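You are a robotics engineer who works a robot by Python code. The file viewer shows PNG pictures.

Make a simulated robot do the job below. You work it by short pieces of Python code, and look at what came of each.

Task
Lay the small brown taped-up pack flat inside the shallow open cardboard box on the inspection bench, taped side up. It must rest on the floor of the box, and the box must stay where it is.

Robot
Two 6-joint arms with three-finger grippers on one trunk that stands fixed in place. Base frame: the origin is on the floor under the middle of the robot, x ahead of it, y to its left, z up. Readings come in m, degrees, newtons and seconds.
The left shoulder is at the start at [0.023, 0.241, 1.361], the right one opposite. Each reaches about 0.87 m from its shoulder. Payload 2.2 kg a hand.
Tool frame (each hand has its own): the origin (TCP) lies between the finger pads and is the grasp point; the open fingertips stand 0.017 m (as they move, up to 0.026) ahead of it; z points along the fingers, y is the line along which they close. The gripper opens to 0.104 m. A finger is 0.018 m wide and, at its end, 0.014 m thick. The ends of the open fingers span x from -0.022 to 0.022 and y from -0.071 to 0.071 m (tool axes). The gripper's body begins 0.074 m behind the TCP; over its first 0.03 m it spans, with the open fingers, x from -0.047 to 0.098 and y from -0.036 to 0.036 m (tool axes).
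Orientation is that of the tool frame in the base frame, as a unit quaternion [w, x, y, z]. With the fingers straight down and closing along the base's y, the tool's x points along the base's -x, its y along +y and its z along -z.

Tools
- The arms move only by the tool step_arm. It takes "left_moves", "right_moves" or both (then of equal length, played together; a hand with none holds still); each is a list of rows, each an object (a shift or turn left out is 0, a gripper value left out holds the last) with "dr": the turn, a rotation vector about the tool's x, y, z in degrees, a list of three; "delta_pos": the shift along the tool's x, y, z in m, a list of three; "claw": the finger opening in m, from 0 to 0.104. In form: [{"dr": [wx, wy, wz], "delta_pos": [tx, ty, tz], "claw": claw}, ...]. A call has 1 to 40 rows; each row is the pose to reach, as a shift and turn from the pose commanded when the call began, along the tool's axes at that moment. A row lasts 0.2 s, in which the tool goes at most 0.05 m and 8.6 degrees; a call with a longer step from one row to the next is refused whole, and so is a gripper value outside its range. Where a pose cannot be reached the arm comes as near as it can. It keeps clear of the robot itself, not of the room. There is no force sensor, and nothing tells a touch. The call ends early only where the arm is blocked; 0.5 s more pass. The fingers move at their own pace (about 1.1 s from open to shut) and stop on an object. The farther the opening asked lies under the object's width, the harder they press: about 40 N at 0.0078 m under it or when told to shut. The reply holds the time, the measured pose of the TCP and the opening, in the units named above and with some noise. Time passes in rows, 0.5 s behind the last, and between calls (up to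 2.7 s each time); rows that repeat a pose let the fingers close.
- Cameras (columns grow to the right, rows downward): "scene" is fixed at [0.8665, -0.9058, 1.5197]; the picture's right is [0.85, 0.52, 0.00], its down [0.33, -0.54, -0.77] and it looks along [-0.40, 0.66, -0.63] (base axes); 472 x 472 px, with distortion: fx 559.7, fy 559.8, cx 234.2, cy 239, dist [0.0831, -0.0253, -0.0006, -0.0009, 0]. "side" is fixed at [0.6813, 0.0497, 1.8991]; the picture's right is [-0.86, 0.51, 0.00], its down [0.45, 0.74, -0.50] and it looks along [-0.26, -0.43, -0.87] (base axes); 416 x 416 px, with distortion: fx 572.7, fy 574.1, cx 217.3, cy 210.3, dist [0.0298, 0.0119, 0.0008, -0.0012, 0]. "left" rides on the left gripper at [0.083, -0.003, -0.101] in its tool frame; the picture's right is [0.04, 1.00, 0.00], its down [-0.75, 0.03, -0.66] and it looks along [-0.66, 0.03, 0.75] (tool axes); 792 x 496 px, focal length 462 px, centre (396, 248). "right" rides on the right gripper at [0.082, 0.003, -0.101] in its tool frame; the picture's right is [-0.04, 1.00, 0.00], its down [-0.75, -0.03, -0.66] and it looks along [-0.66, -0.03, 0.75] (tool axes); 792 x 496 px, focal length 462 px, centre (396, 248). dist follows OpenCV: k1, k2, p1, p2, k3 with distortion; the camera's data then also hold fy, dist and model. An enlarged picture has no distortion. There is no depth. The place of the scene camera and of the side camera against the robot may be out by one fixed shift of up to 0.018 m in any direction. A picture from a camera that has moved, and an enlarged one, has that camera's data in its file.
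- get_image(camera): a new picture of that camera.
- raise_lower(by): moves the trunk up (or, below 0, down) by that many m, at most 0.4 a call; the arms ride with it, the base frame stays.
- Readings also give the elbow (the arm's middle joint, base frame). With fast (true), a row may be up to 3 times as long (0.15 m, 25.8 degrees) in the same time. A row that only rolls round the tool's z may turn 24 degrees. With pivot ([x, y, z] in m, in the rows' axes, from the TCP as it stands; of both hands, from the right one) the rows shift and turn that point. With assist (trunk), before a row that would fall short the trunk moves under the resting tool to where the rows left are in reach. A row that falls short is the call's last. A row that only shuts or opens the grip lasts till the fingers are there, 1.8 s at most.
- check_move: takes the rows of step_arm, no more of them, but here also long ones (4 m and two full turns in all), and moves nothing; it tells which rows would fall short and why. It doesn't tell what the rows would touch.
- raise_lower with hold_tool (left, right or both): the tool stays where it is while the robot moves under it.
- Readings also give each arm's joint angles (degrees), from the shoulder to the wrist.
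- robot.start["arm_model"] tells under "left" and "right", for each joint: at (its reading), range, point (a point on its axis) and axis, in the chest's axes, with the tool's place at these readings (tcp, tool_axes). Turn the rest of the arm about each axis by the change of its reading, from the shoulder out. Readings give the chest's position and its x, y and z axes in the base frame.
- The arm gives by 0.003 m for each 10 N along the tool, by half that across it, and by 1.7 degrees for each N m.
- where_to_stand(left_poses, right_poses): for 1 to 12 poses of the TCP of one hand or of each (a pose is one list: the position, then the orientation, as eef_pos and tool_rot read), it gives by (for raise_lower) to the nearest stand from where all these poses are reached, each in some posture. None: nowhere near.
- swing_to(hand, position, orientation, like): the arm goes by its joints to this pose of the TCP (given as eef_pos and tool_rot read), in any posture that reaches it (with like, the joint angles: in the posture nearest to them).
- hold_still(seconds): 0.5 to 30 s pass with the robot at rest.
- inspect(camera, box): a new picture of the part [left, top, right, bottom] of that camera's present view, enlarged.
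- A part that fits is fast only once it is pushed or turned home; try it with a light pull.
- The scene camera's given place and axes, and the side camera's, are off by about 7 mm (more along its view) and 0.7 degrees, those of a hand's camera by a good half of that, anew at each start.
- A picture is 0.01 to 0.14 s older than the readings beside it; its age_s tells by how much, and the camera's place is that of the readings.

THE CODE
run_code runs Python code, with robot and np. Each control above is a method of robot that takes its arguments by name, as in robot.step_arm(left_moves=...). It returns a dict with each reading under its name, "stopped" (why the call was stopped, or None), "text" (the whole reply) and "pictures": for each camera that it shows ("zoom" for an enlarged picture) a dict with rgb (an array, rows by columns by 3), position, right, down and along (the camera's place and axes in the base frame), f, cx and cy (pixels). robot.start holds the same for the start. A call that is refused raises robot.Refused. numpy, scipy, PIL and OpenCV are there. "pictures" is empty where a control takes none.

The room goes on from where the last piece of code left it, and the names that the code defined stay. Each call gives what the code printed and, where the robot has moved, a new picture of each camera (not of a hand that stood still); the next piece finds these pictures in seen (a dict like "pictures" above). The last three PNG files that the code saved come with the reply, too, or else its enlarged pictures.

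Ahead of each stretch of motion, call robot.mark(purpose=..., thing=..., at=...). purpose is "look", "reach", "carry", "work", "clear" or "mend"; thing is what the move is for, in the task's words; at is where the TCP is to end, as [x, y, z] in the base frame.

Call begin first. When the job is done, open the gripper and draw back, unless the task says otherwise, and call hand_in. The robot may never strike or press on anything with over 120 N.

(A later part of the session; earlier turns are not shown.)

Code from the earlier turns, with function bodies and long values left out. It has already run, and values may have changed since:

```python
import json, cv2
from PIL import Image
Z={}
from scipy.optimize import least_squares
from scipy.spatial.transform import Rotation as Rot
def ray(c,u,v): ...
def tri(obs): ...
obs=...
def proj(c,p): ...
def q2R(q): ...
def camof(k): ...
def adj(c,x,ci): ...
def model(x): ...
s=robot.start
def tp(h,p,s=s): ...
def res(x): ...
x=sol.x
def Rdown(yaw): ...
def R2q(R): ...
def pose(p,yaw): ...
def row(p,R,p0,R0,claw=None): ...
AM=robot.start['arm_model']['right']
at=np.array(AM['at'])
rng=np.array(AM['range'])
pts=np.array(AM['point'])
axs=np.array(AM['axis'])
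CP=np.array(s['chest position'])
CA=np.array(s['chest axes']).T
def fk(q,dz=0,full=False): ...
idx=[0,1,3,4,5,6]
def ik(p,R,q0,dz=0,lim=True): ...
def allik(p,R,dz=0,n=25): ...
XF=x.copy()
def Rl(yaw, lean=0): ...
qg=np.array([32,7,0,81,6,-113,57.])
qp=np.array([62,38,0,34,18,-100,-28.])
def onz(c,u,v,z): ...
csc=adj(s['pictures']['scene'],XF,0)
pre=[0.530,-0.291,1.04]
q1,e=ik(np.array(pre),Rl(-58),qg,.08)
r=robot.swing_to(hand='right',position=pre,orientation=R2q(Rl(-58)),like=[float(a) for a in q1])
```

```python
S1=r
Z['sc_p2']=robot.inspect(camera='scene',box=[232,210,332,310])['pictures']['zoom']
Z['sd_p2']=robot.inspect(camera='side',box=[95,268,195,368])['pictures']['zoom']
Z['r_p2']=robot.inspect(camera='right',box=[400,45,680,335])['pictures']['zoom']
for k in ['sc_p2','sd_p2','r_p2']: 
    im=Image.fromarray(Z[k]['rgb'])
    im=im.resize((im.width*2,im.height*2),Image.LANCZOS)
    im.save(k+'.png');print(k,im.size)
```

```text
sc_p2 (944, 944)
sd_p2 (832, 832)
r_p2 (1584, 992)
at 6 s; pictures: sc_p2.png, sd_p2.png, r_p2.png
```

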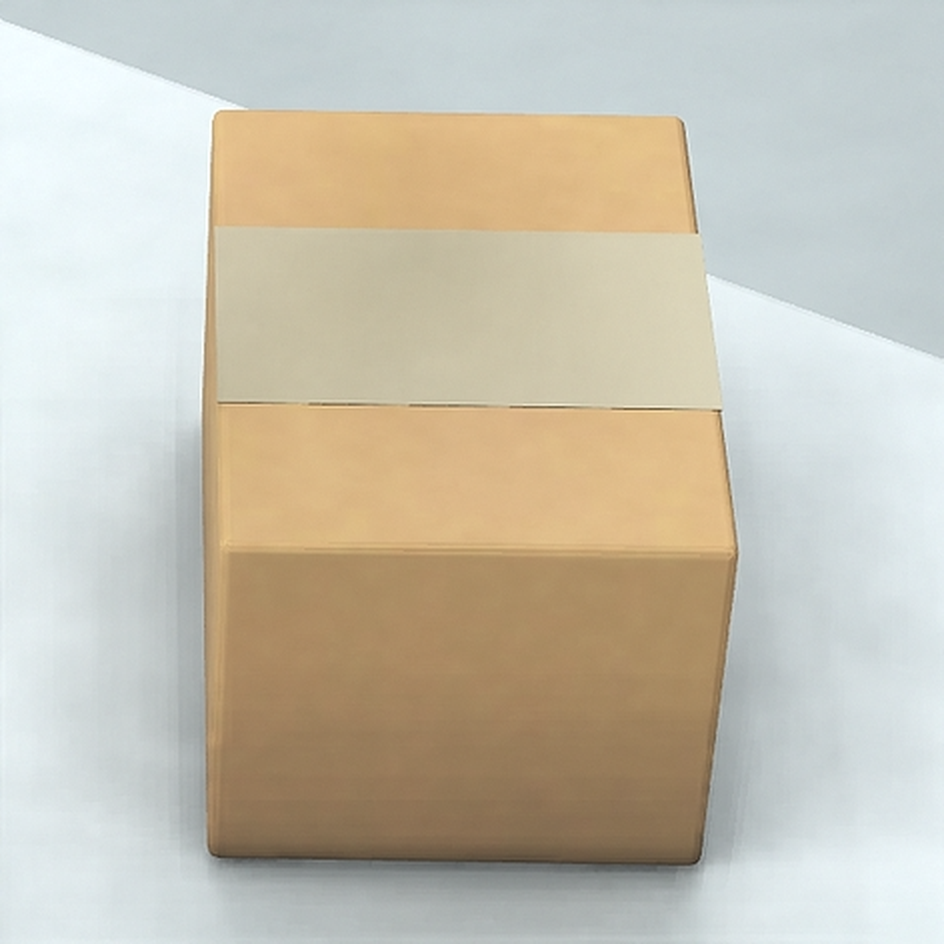

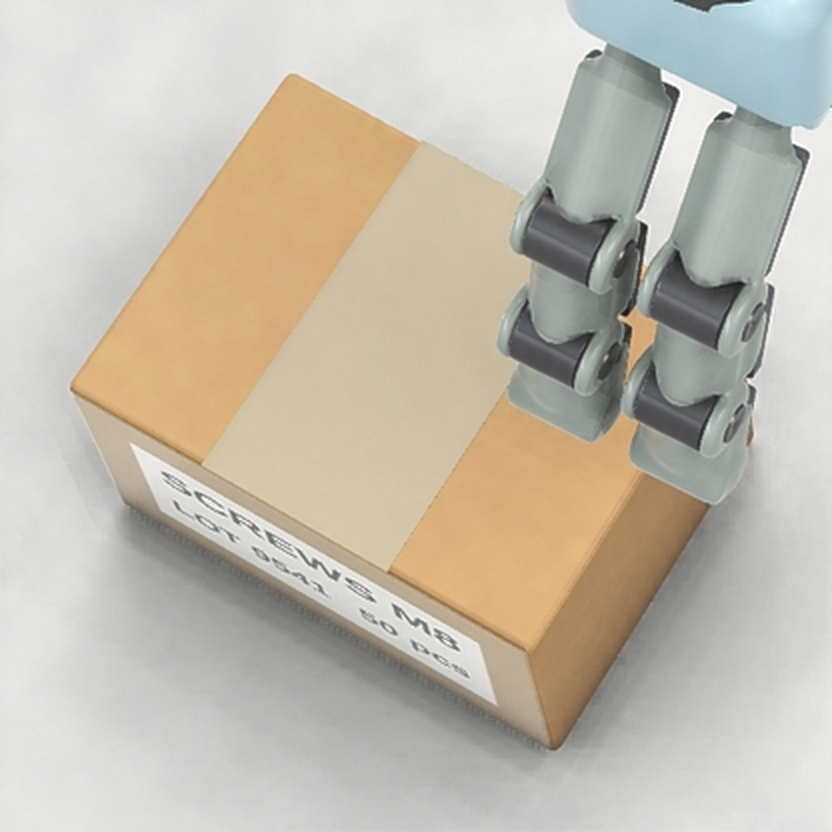

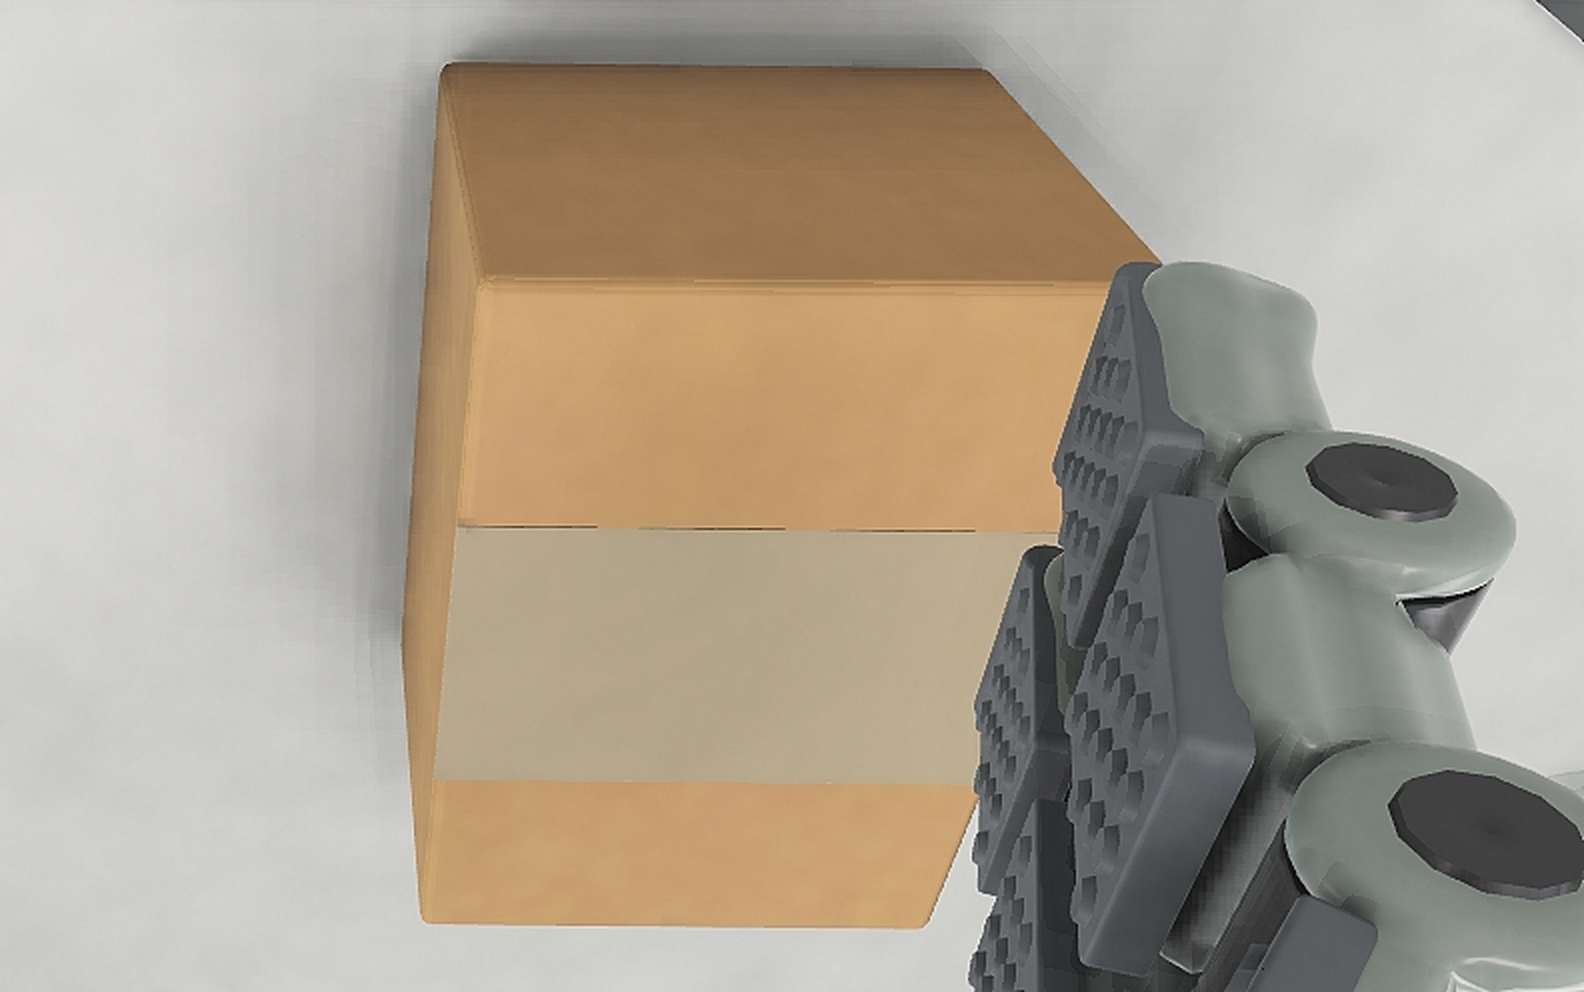

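```python
Z['r_b2']=robot.inspect(camera='right',box=[170,325,370,495])['pictures']['zoom']
Z['sc_h2']=robot.inspect(camera='scene',box=[185,115,305,235])['pictures']['zoom']
Z['sc_box2']=robot.inspect(camera='scene',box=[20,292,200,472])['pictures']['zoom']
for k in ['r_b2','sc_h2','sc_box2']: 
    im=Image.fromarray(Z[k]['rgb'])
    if k!='r_b2': im=im.resize((im.width*2,im.height*2),Image.LANCZOS)
    im.save(k+'.png');print(k,im.size)
```

```text
r_b2 (792, 496)
sc_h2 (944, 944)
sc_box2 (944, 944)
at 6 s; pictures: r_b2.png, sc_h2.png, sc_box2.png
```

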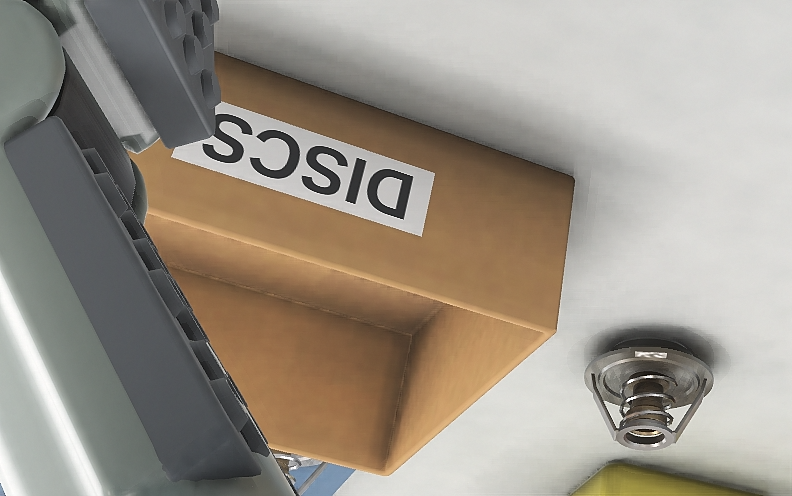

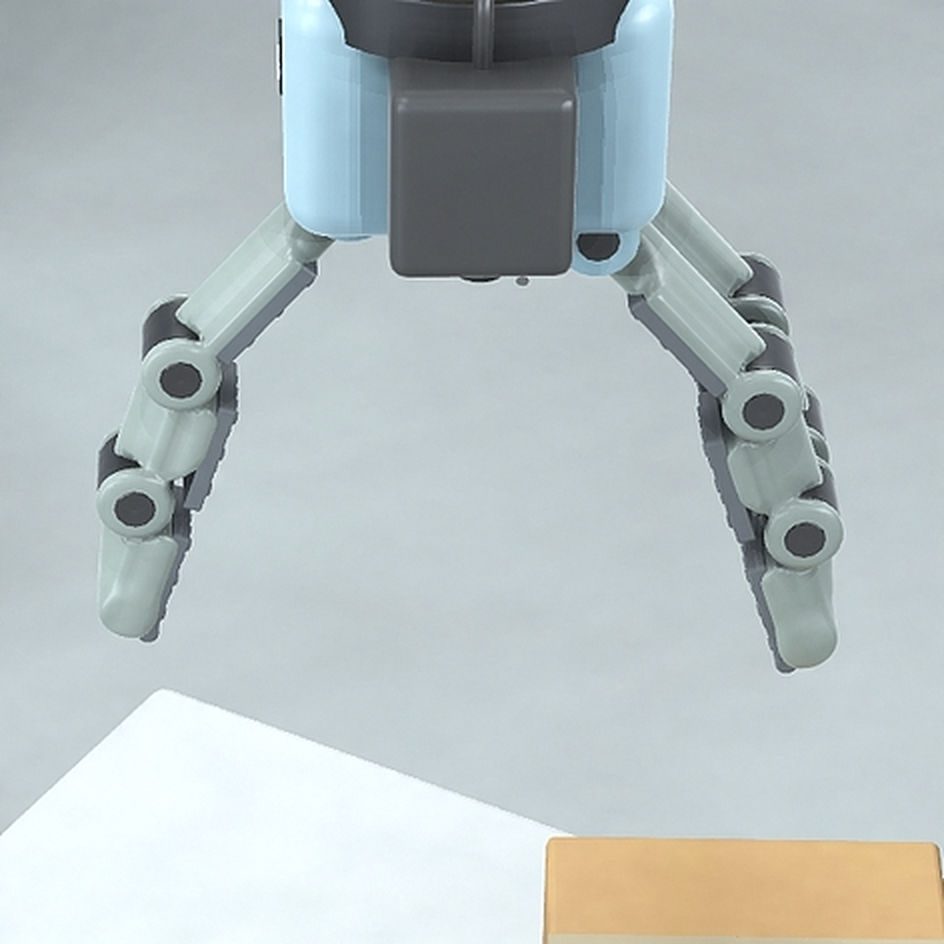

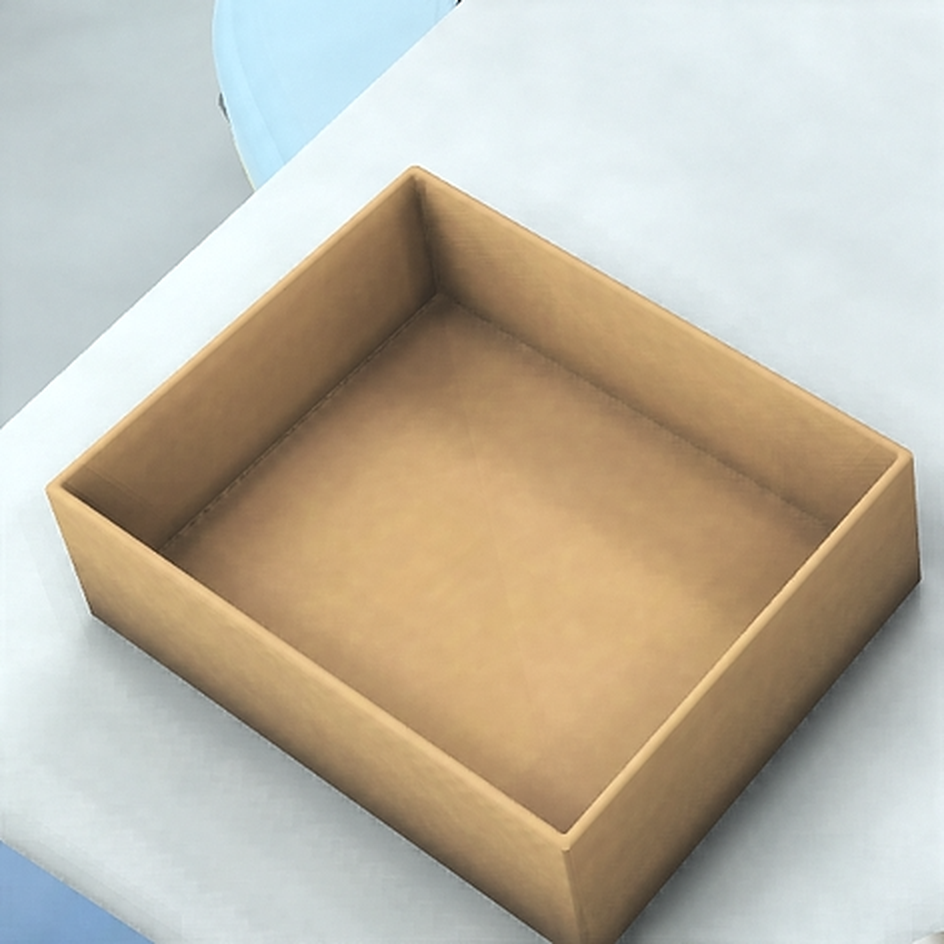

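```python
model0=model
def cub(cx,cy,th,L,W,H,zt,names):
    u=np.array([np.cos(th),np.sin(th),0]);v=np.array([-u[1],u[0],0]);P={}
    for n,(a,b) in zip(names,[(-1,-1),(-1,1),(1,1),(1,-1)]):
        p=np.array([cx,cy,zt])+a*L/2*u+b*W/2*v;P[n+'b']=p;P[n]=p+[0,0,H]
    return P
def model(x):
    P=model0(x);P.update(cub(*x[34:37],*x[31:34],x[21],['Q1','Q2','Q3','Q4']));return P
obs.update({
'Q1':[('sc_p2',214/2,110/2),('r_p2',484/2,283/2)],
'Q2':[('sc_p2',683/2,117/2),('sd_p2',529/2,651/2)],
'Q3':[('sc_p2',739/2,553/2),('sd_p2',69/2,389/2),('r_p2',927/2,929/2)],
'Q4':[('sc_p2',224/2,547/2),('sd_p2',291/2,71/2),('r_p2',423/2,923/2)],
'Q1b':[('r_p2',442/2,62/2)],
'Q2b':[('r_p2',988/2,69/2),('sd_p2',555/2,752/2)],
'Q3b':[('sc_p2',700/2,866/2),('sd_p2',126/2,505/2)],
'Q4b':[('sc_p2',208/2,857/2),('r_p2',401/2,655/2)]})
obs['B'].append(('r_b2',557,331));obs['Bb'].append(('r_b2',575,177));obs['C'].append(('r_b2',387,476))
anch=[('sc_h',738/2,567/2,tp('right',[0,.057,.017])),('sc_h',228/2,890/2,tp('right',[0,-.069,.014])),
('sc_lh',427/2,535/2,tp('left',[0,.057,.017])),('sc_lh',249/2,732/2,tp('left',[0,-.069,.014])),
('sd_h',474/2,683/2,tp('right',[0,.069,.014])),('sd_h',142/2,251/2,tp('right',[0,-.057,.017])),
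('sc_h2',149/2,642/2,tp('right',[-.009,-.058,.017],S1)),('sc_h2',785/2,673/2,tp('right',[-.022,.058,.017],S1)),
('sd_p2',615/2,453/2,tp('right',[0,.069,.014],S1))]
sol=least_squares(res,np.r_[XF,.59,-.29,np.radians(-60)]);x=sol.x;XF2=x.copy()
sd=np.sqrt(np.diag(np.linalg.inv(sol.jac.T@sol.jac)))
print(x[:21].reshape(-1,3));print('zt',x[21],sd[21]);print('box',x[22:28],np.degrees(x[24]),sd[22:28]);print('pack',x[28:34],np.degrees(x[30]),sd[28:34]);print('new',x[34:37],np.degrees(x[36]),sd[34:37]);print(sol.fun.round(1))
```

```text
[[ 0.0026  0.001   0.0059]
 [ 0.0003 -0.0068 -0.019 ]
 [-0.0024 -0.0049 -0.0122]
 [-0.0071  0.0063 -0.0033]
 [-0.0021 -0.0007  0.009 ]
 [-0.0007 -0.0011 -0.0047]
 [ 0.0002 -0.0069 -0.0112]]
zt 0.9016794082395059 0.001443336800083303
box [ 0.5377 -0.6262 -0.0618  0.1574  0.1174  0.0491] -3.5431910157343314 [0.0007 0.0008 0.0028 0.0007 0.0006 0.0005]
pack [ 0.5301 -0.2937 -1.0173  0.108   0.0787  0.0682] -58.28683081977961 [0.0006 0.0008 0.0039 0.0005 0.0004 0.0005]
new [ 0.607  -0.3147 -1.057 ] -60.56053693217411 [0.0006 0.0007 0.0038]
[-0.7 -0.6 -0.2  1.2 -0.4 -0.2  0.4  0.4 -0.4  0.7 -0.3  0.8 -0.6 -0.1 -0.  -0.5  0.4 -0.7  0.3 -0.8 -0.7  0.  -0.5 -0.3 -0.   0.1  0.3 -0.2 -0.2
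  0.4  0.1 -0.3  0.3 -0.  -0.3  0.8 -0.2 -0.3 -0.2 -0.4  0.5  0.6 -0.1  0.5 -0.1 -0.2 -0.1  0.4  0.4  1.8  0.1  0.  -0.1 -0.9  1.2  0.8  0.5 -0.8
  0.  -0.2 -0.  -0.9 -0.2 -0.  -0.8 -0.7  0.2  0.5 -1.  -0.1  0.4  0.3  0.3 -0.4 -0.2  0.1 -0.1  0.3 -0.2 -0.   0.   0.   0.3 -0.   0.2 -0.2 -0.2
 -0.4 -0.2 -0.3  0.1 -0.   0.1 -0.1  0.3  0.7  0.2  0.6  0.7 -0.2  0.2  0.1 -0.4 -1.   0.5  0.5  0.7 -2.2 -0.9  1.3  0.7  0.3 -0.3 -0.2  0.4 -1.
 -1.2  0.3 -0.5  1.6  1.9  0.1 -1.   0.   0.1  0.5  0.4  0.2  1.   0.  -0.8 -2.2 -0.4 -0.8 -2.  -0.8  0.7 -0.4 -0.7 -0.2  3.  -0.1 -0.2 -0.9  0.
 -0.9 -1.4]
at 6 s; pictures: none, as the robot has not moved
```

```python
cmd={'p':np.array(pre),'R':Rl(-58)}
def ss(t): t=np.clip(t,0,1);return t*t*(3-2*t)
def go(path,check=True,**kw):
    rows=[row(a[0],a[1],cmd['p'],cmd['R'],a[2] if len(a)>2 else None) for a in path]
    if check:
        t=robot.check_move(right_moves=rows)['text'];print(t)
        if 'would fall short' in t and 'no ' not in t[:20]: raise SystemExit('not moved')
    r=robot.step_arm(right_moves=rows,**kw)
    cmd['p']=np.array(path[-1][0]);cmd['R']=path[-1][1]
    print('stopped',r['stopped'],'t',r['time'],r['right_eef_pos'],r['right_tool_rot'],r['right_width'],r['right_joint angles'],r['chest position'])
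    return r
tgt=np.array([0.607,-0.3147,1.008]);N=6
path=[]
for i in range(1,N+1):
    t=i/N;h=ss(t*1.1);v=ss((t-.2)/.8)
    path.append((np.r_[cmd['p'][:2]+(tgt[:2]-cmd['p'][:2])*h,cmd['p'][2]+(tgt[2]-cmd['p'][2])*v],Rl(-58-2.6*h)))
robot.mark(purpose='reach',thing='small brown taped-up pack',at=[0.607,-0.3147,0.975])
S2=go(path)
```

```text
every row is in reach
stopped None t 7.2 [0.6075, -0.3149, 1.0079] [0.0, 0.502, 0.865, -0.001] 0.104 [47.2, 7.2, 0.0, 45.9, 4.8, -93.3, 55.3] [0.0009, -0.0001, 1.4433]
at 7 s; pictures: scene, right, side
```

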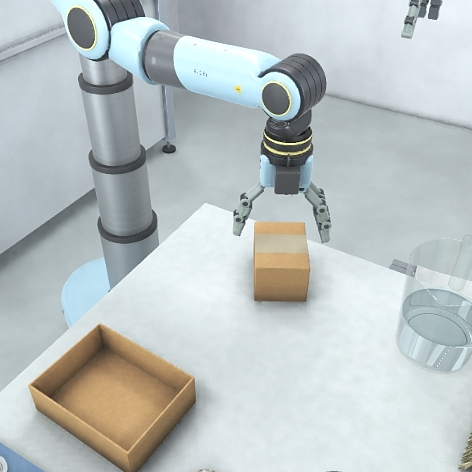

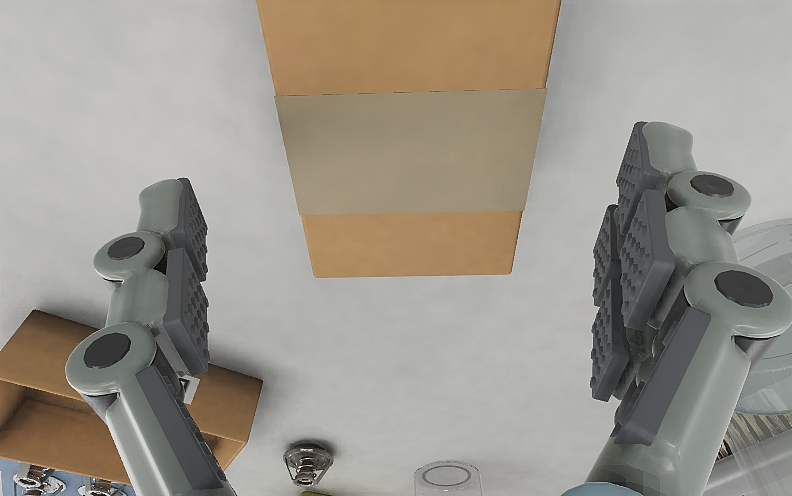

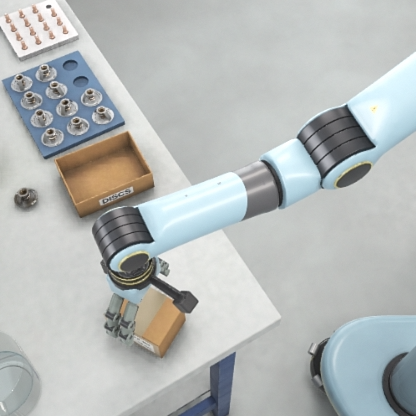

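```python
Z['r_3']=seen['right']
obs['Q3'].append(('r_3',512,274));obs['Q4'].append(('r_3',314,278));obs['Ab'].append(('r_3',35,309));obs['Bb'].append(('r_3',263.5,379));obs['B'].append(('r_3',248,442))
c=adj(Z['r_3'],XF2,2)
for p,o in [([.009,-.057,.017],(184,178)),([.022,.057,.017],(640,122)),([-.004,.057,.017],(614,205))]:
    print(o,proj(c,tp('right',p,S2)).round(1),proj(Z['r_3'],tp('right',p,S2)).round(1))
sol=least_squares(res,XF2);x=sol.x;XF3=x.copy()
sd=np.sqrt(np.diag(np.linalg.inv(sol.jac.T@sol.jac)))
print(x[:21].reshape(-1,3));print('zt',x[21],sd[21]);print('box',x[22:28],np.degrees(x[24]),sd[22:28]);print('pack',x[28:34],np.degrees(x[30]),sd[28:34]);print('new',x[34:37],np.degrees(x[36]),sd[34:37]);print(np.abs(sol.fun).max(),(sol.fun**2).sum())
Z['sc_h3']=robot.inspect(camera='scene',box=[222,185,342,305])['pictures']['zoom']
im=Image.fromarray(Z['sc_h3']['rgb']).resize((944,944),Image.LANCZOS);a=np.array(im)
c=adj(Z['sc_h3'],x,0)
for p in [tp('right',[-.009,-.058,.017],S2),tp('right',[-.022,.058,.017],S2)]+[v for k,v in model(x).items() if k[0]=='Q']:
    u=2*proj(c,p);cv2.circle(a,(int(u[0]),int(u[1])),3,(255,0,0),-1)
Image.fromarray(a).save('o.png')
```

```text
(184, 178) [206.2 173.4] [210.6 176.9]
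(640, 122) [633.6 115.5] [607.8 121.5]
(614, 205) [606.9 199.5] [586.1 199.6]
[[ 0.0036 -0.0004  0.0057]
 [-0.0001 -0.0065 -0.0181]
 [-0.0031 -0.0035 -0.0112]
 [-0.0071  0.0063 -0.0026]
 [-0.0025 -0.0013  0.0082]
 [-0.0005 -0.0012 -0.0052]
 [ 0.0009 -0.0069 -0.0097]]
zt 0.900522805946082 0.0013400426624865637
box [ 0.5378 -0.6273 -0.0619  0.1578  0.1179  0.0494] -3.5459989513980865 [0.0006 0.0006 0.0027 0.0006 0.0005 0.0005]
pack [ 0.5299 -0.2935 -1.0166  0.1084  0.0791  0.0686] -58.24523408637197 [0.0006 0.0007 0.0038 0.0005 0.0004 0.0005]
new [ 0.607  -0.3145 -1.056 ] -60.50403391754898 [0.0005 0.0007 0.0035]
2.7493629374226 75.50240503404139
at 7 s; pictures: o.png
```

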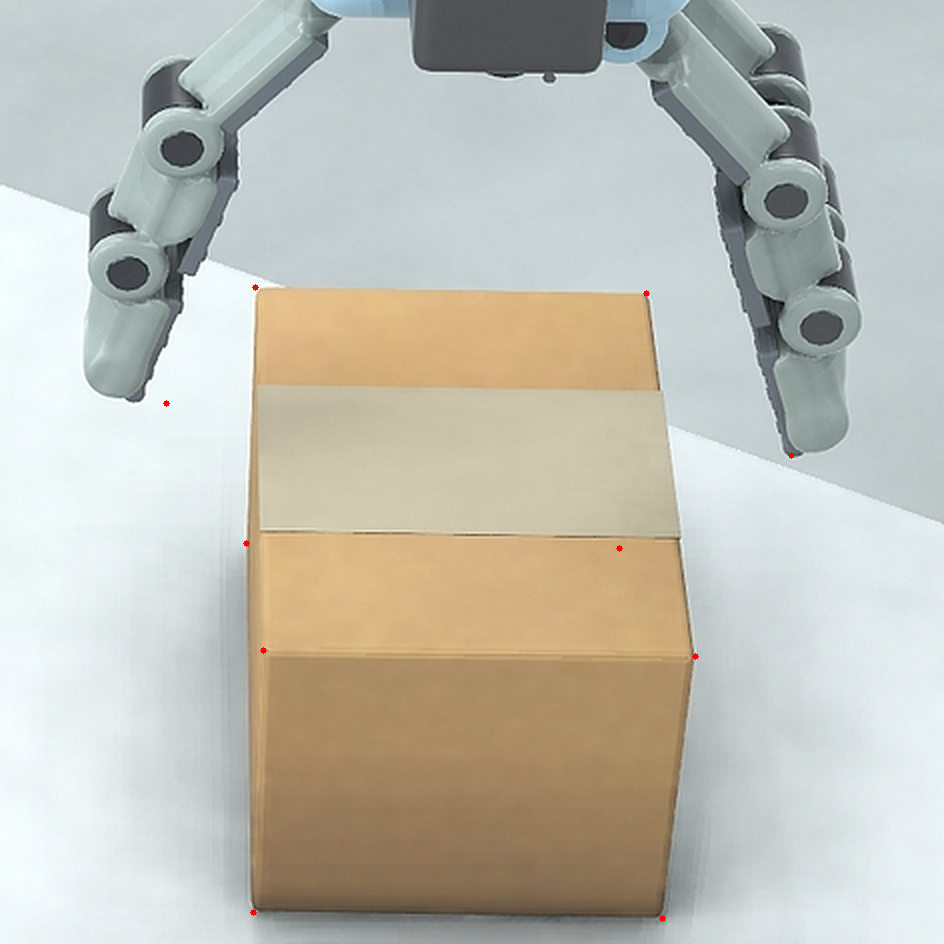

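```python
g=np.array([0.607,-0.3145,0.974])+Rl(-60.5)[:,1]*0.001
p_0=cmd['p'].copy()
path=[(p_0+(g-p_0)*ss(t),Rl(-60.5),w) for t,w in [(.3,.104),(.55,.1),(.8,.096),(1,.094)]]
path+=[(g,Rl(-60.5),0.066)]
robot.mark(purpose='reach',thing='small brown taped-up pack',at=[float(a) for a in g])
S3=go(path)
Z['sc_h4']=robot.inspect(camera='scene',box=[222,185,342,305])['pictures']['zoom']
Image.fromarray(Z['sc_h4']['rgb']).resize((944,944),Image.LANCZOS).save('o.png')
```

```text
every row is in reach
stopped None t 9.9 [0.6073, -0.315, 0.9739] [0.0, 0.502, 0.865, -0.001] 0.0788 [48.1, 6.8, 0.0, 38.2, 4.5, -86.4, 54.9] [0.0013, -0.0002, 1.4433]
at 10 s; pictures: scene, right, side, o.png
```

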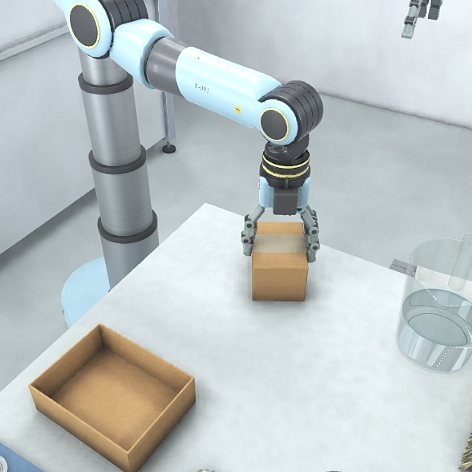

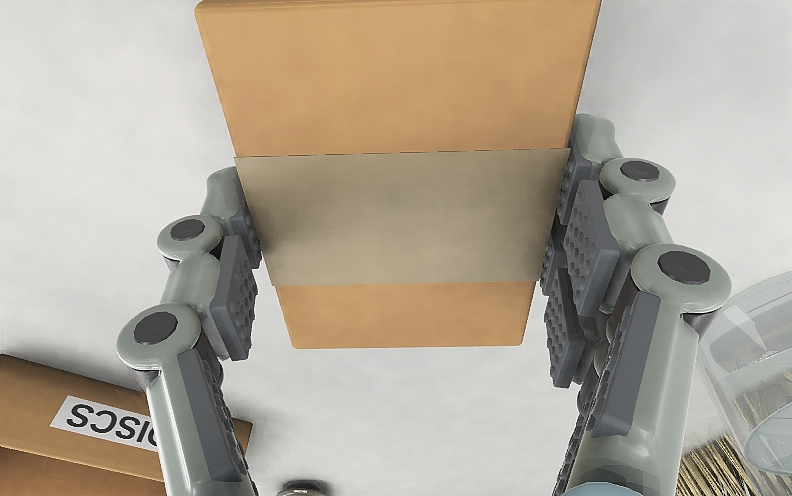

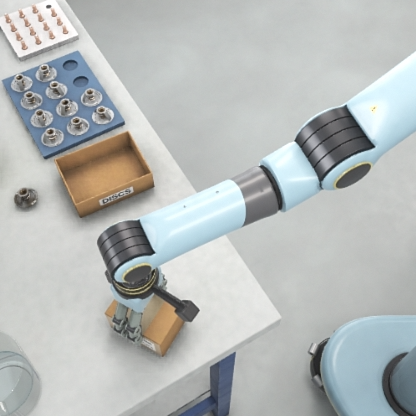

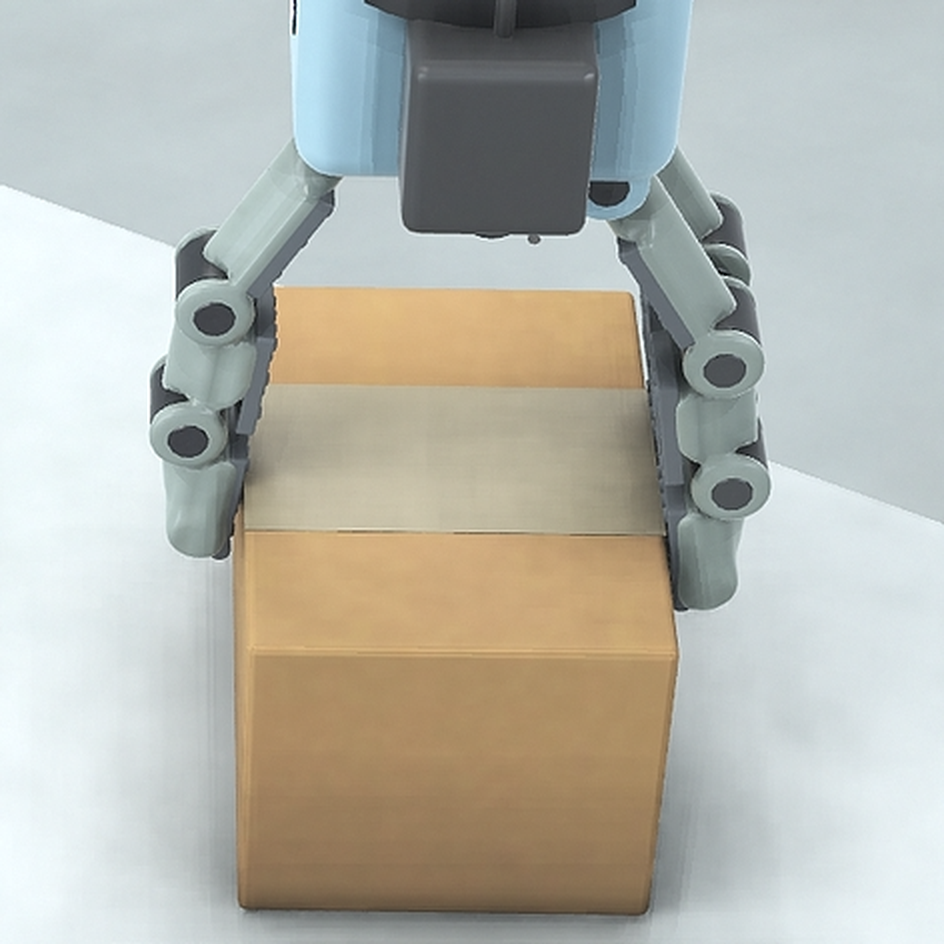

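```python
Z['r_4']=S3['pictures'].get('right',seen['right']) if S3['pictures'] else seen['right']
over=np.array([0.535,-0.6272,1.105])
robot.mark(purpose='carry',thing='small brown taped-up pack',at=[0.535,-0.6272,0.9765])
p_0=cmd['p'].copy()
path=[(p_0+[0,dy,dz],Rl(-60.5)) for dy,dz in [(0,.004),(0,.014),(-.001,.028),(-.004,.042),(-.008,.052)]]
S4=go(path)
Z['sc_h5']=robot.inspect(camera='scene',box=[222,175,342,295])['pictures']['zoom']
Image.fromarray(Z['sc_h5']['rgb']).resize((944,944),Image.LANCZOS).save('o.png')
```

```text
every row is in reach
stopped None t 12.1 [0.6079, -0.3234, 1.0261] [-0.002, 0.502, 0.865, -0.002] 0.0788 [47.4, 8.1, 0.0, 49.0, 5.4, -96.6, 55.0] [0.0019, 0.0008, 1.442]
at 12 s; pictures: scene, right, side, o.png
```

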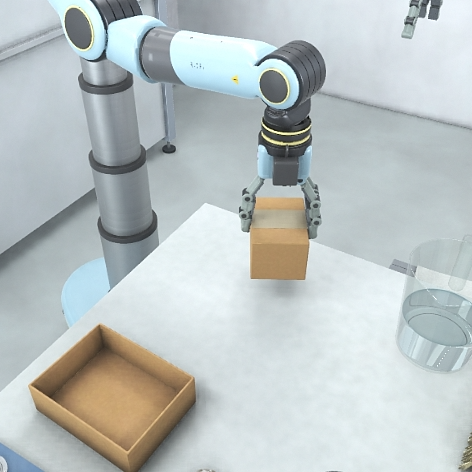

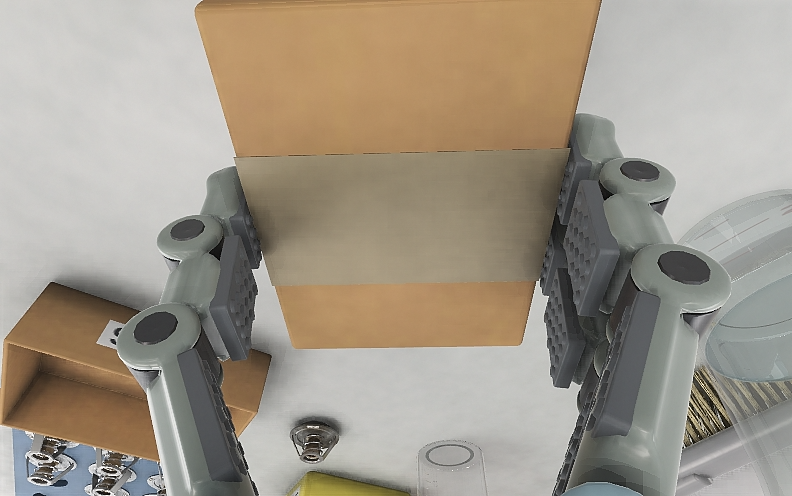

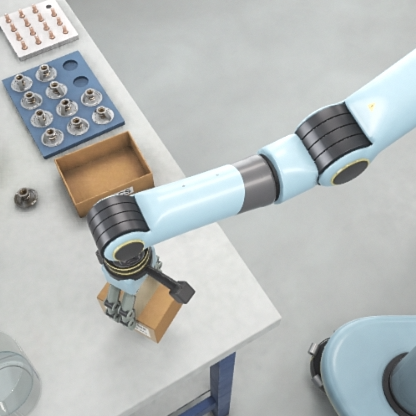

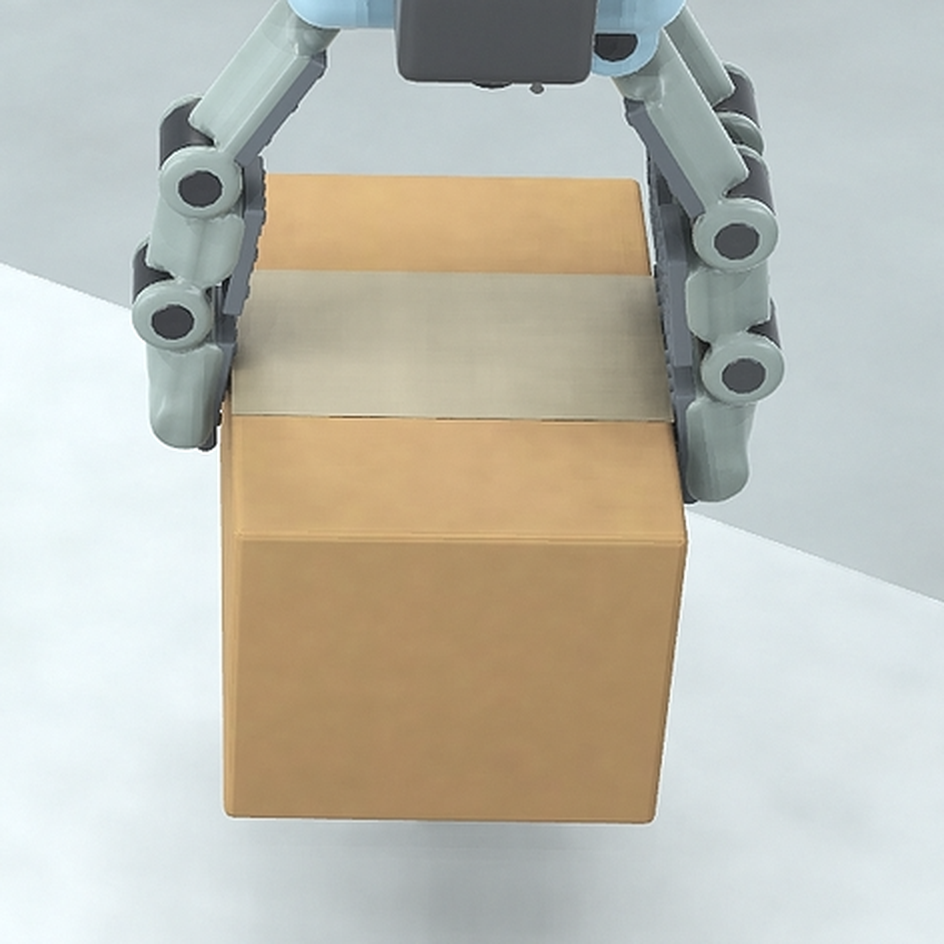

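```python
p_0=cmd['p'].copy();N=14;path=[]
for i in range(1,N+1):
    t=i/N;h=ss(t);v=ss(t*1.25)
    path.append((np.r_[p_0[:2]+(over[:2]-p_0[:2])*h,p_0[2]+(over[2]-p_0[2])*v],Rl(-60.5+57.0*h)))
q=np.array(S4['right_joint angles'])
for p,R in path:
    q,e=ik(p,R,q,.081);print(q.round(0),round(e,4))
S5=go(path)
```

```text
[ 47.   9.   0.  50.   6. -97.  54.] 0.0
[ 47.  10.   0.  51.   7. -98.  51.] 0.0
[ 47.  12.   0.  53.   8. -99.  46.] 0.0
[  46.   15.    0.   54.   10. -101.   40.] 0.0
[  46.   18.    0.   55.   13. -102.   33.] 0.0
[  46.   21.    0.   55.   15. -103.   26.] 0.0
[  47.   25.    0.   54.   17. -103.   17.] 0.0
[  48.   28.    0.   52.   19. -103.    9.] 0.0
[  49.   31.    0.   49.   20. -102.   -0.] 0.0
[  51.   34.    0.   45.   21. -100.   -8.] 0.0
[ 54.  35.   0.  41.  21. -99. -16.] 0.0
[ 56.  37.   0.  35.  20. -96. -23.] 0.0
[ 58.  37.   0.  31.  19. -94. -27.] 0.0
[ 59.  37.   0.  29.  18. -94. -29.] 0.0
every row is in reach
stopped None t 15.2 [0.5354, -0.6285, 1.1054] [0.001, 0.031, 1.0, -0.001] 0.0788 [58.2, 37.5, 0.0, 30.6, 18.8, -93.8, -28.1] [0.0023, -0.0014, 1.4426]
at 15 s; pictures: scene, right, side
```

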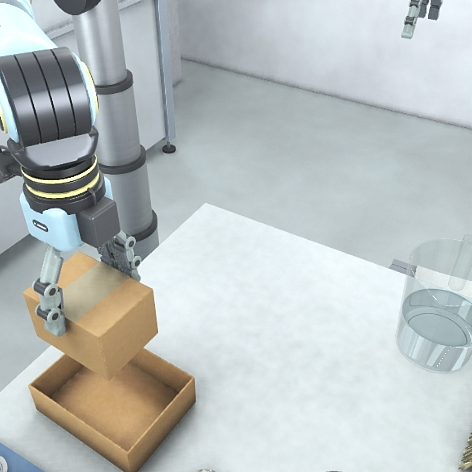

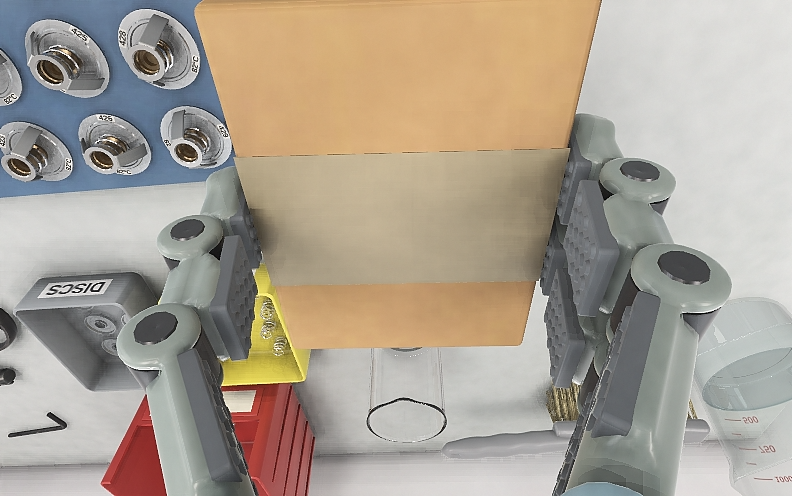

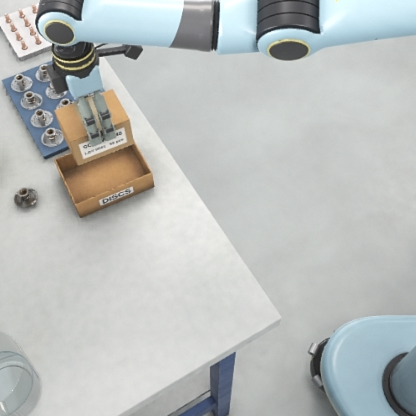

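```python
def overlay(S,boxes,tag):
    ims=[]
    p=np.array(S['right_eef_pos'])
    P=cub(p[0],p[1],np.radians(-3.5),*XF3[31:34],p[2]-(0.9739-XF3[21]),['R1','R2','R3','R4'])
    B={k:v for k,v in model(XF3).items() if k[0] in 'ABCD'}
    for ci,(cam,b) in enumerate(boxes):
        z=robot.inspect(camera=cam,box=b)['pictures']['zoom'];Z[('sc_','sd_')[ci]+tag]=z
        a=np.array(Image.fromarray(z['rgb']).resize((z['rgb'].shape[1]*2,z['rgb'].shape[0]*2),Image.LANCZOS));c=adj(z,XF3,ci)
        for D,col in((P,(255,0,0)),(B,(0,0,255))):
            for v in D.values():
                u=2*proj(c,v);cv2.circle(a,(int(u[0]),int(u[1])),3,col,-1)
        Image.fromarray(a).save(f'{cam}_{tag}.png')
overlay(S5,[('scene',[0,242,230,472]),('side',[35,80,175,220])],'5')
```

```text
at 15 s; pictures: scene_5.png, side_5.png
```

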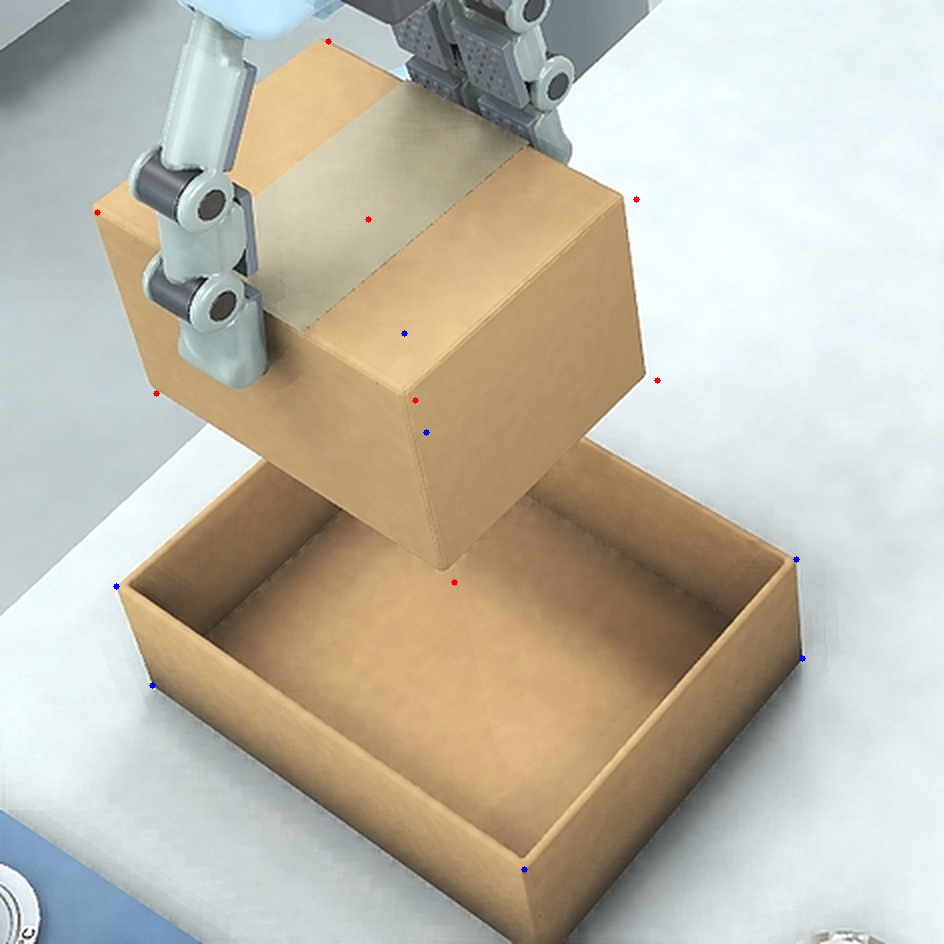

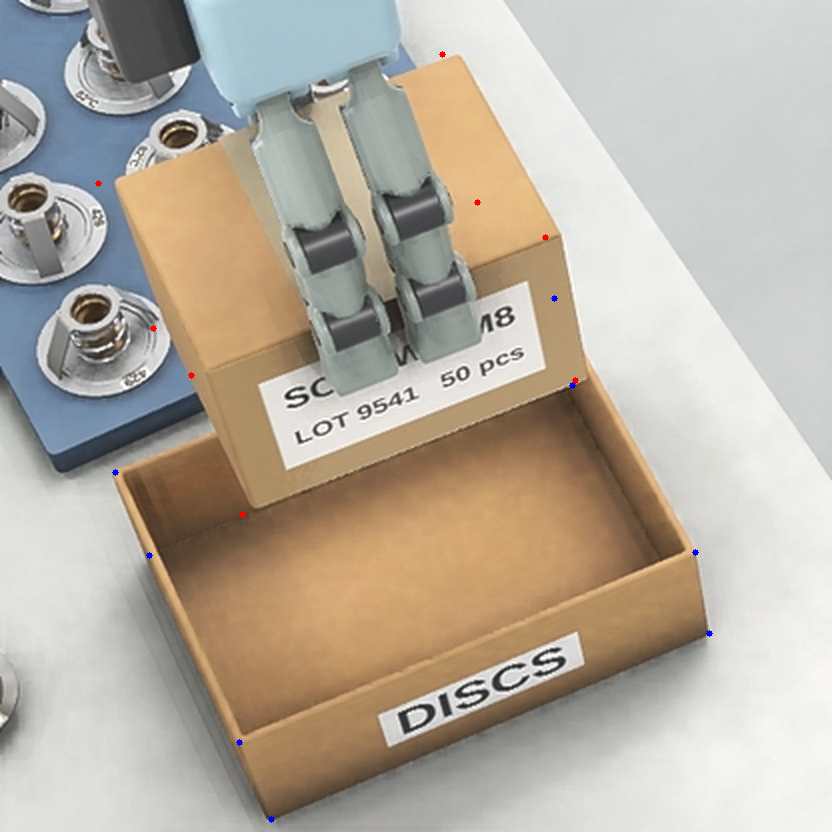

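```python
S6=robot.raise_lower(by=-0.113);print(S6['text'])
overlay(S6,[('scene',[10,282,200,472]),('side',[45,105,165,225])],'6')
```

```text
time: 17.3
left_eef_pos: [0.6154, 0.2397, 1.0321]
left_tool_rot: [-0.001, 0.0, 1.0, 0.001]
left_width: 0.1037
left_joint angles: [53.0, 0.0, 0.0, 62.3, 0.0, -114.4, 0.0]
left_elbow: [0.3139, 0.2421, 1.1407]
right_eef_pos: [0.5358, -0.6281, 0.9928]
right_tool_rot: [0.001, 0.031, 1.0, 0.0]
right_width: 0.0788
right_joint angles: [58.1, 37.9, 0.0, 32.4, 19.5, -95.1, -27.8]
right_elbow: [0.2694, -0.4527, 1.2024]
trunk travel left (down, up): [-0.52, 0.222]
chest position: [0.0056, -0.0004, 1.3283]
chest axes: [[0.9999, 0.0, -0.016], [0.0, 1.0, 0.0006], [0.016, -0.0006, 0.9999]]
at 17 s; pictures: scene, right, left, side, scene_6.png, side_6.png
```

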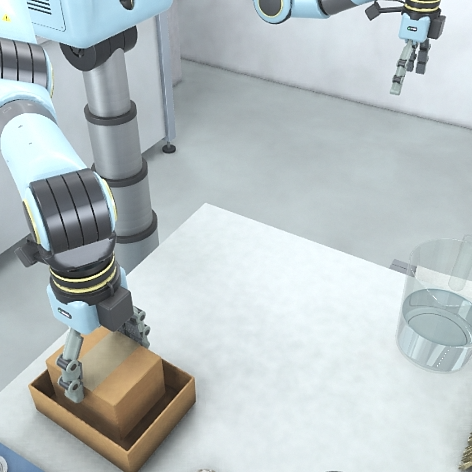

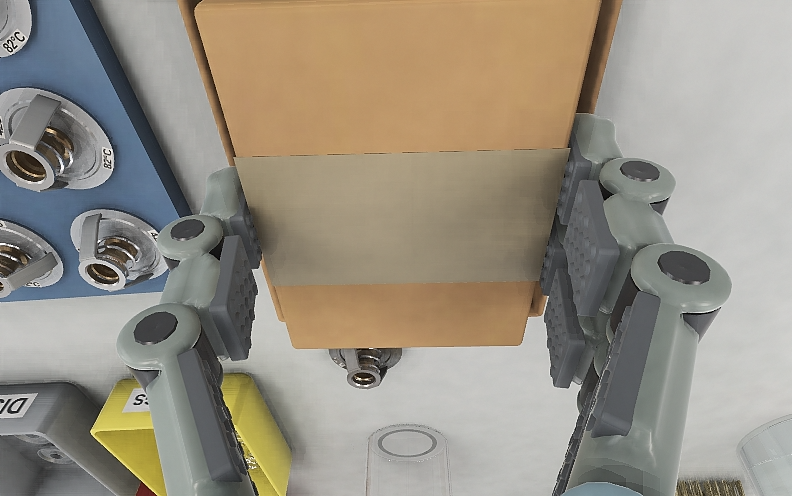

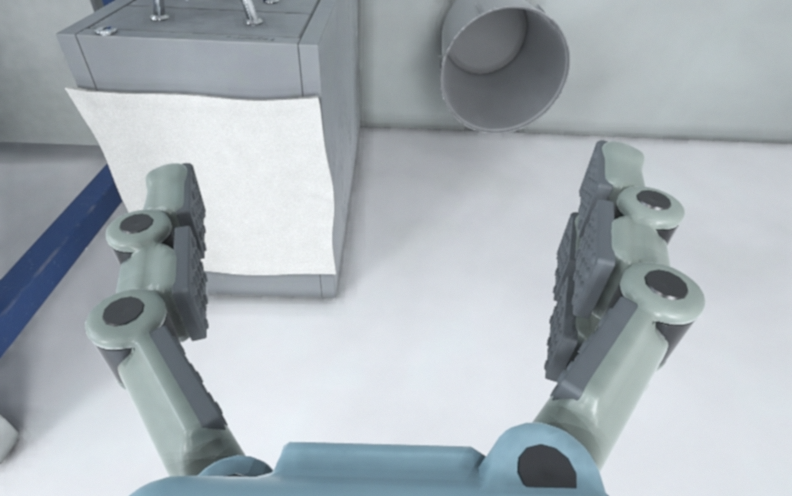

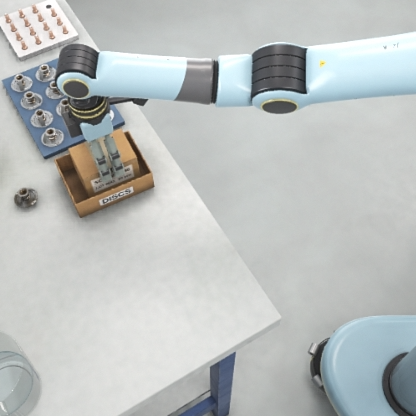

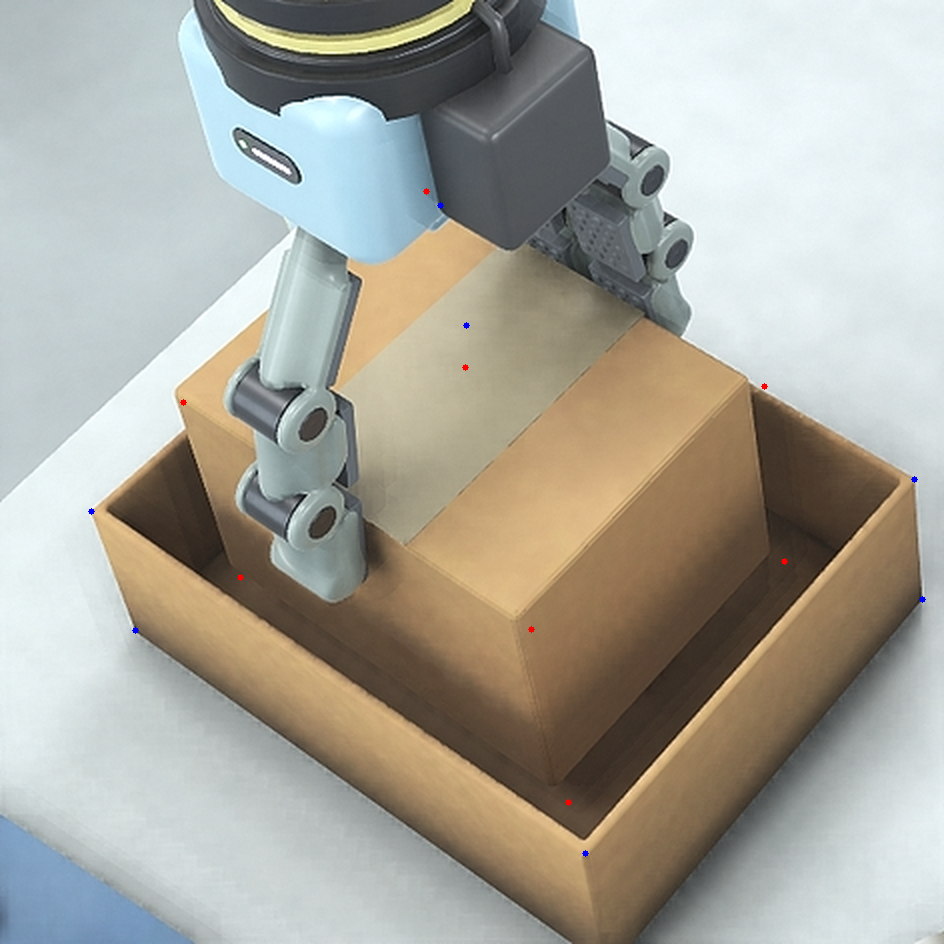

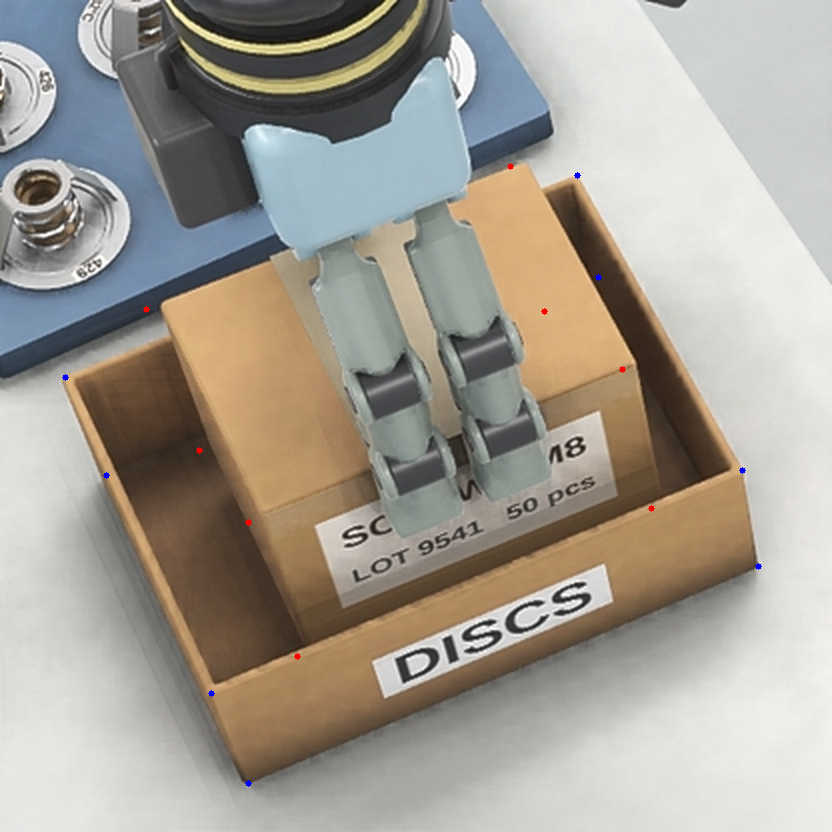

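```python
cmd['p']=cmd['p']+[0,0,-0.113]
p_0=cmd['p'].copy()
path=[(p_0+[0,0,-d],cmd['R']) for d in (.005,.011,.0148,.0168)]
S7=go(path)
overlay(S7,[('scene',[10,282,200,472]),('side',[45,105,165,225])],'7')
```

```text
every row is in reach
stopped None t 18.3 [0.536, -0.6262, 0.9784] [0.0, 0.033, 0.999, -0.001] 0.0788 [58.2, 37.4, 0.0, 29.6, 19.0, -92.4, -28.3] [0.0057, 0.0, 1.3283]
at 18 s; pictures: scene, right, side, scene_7.png, side_7.png
```

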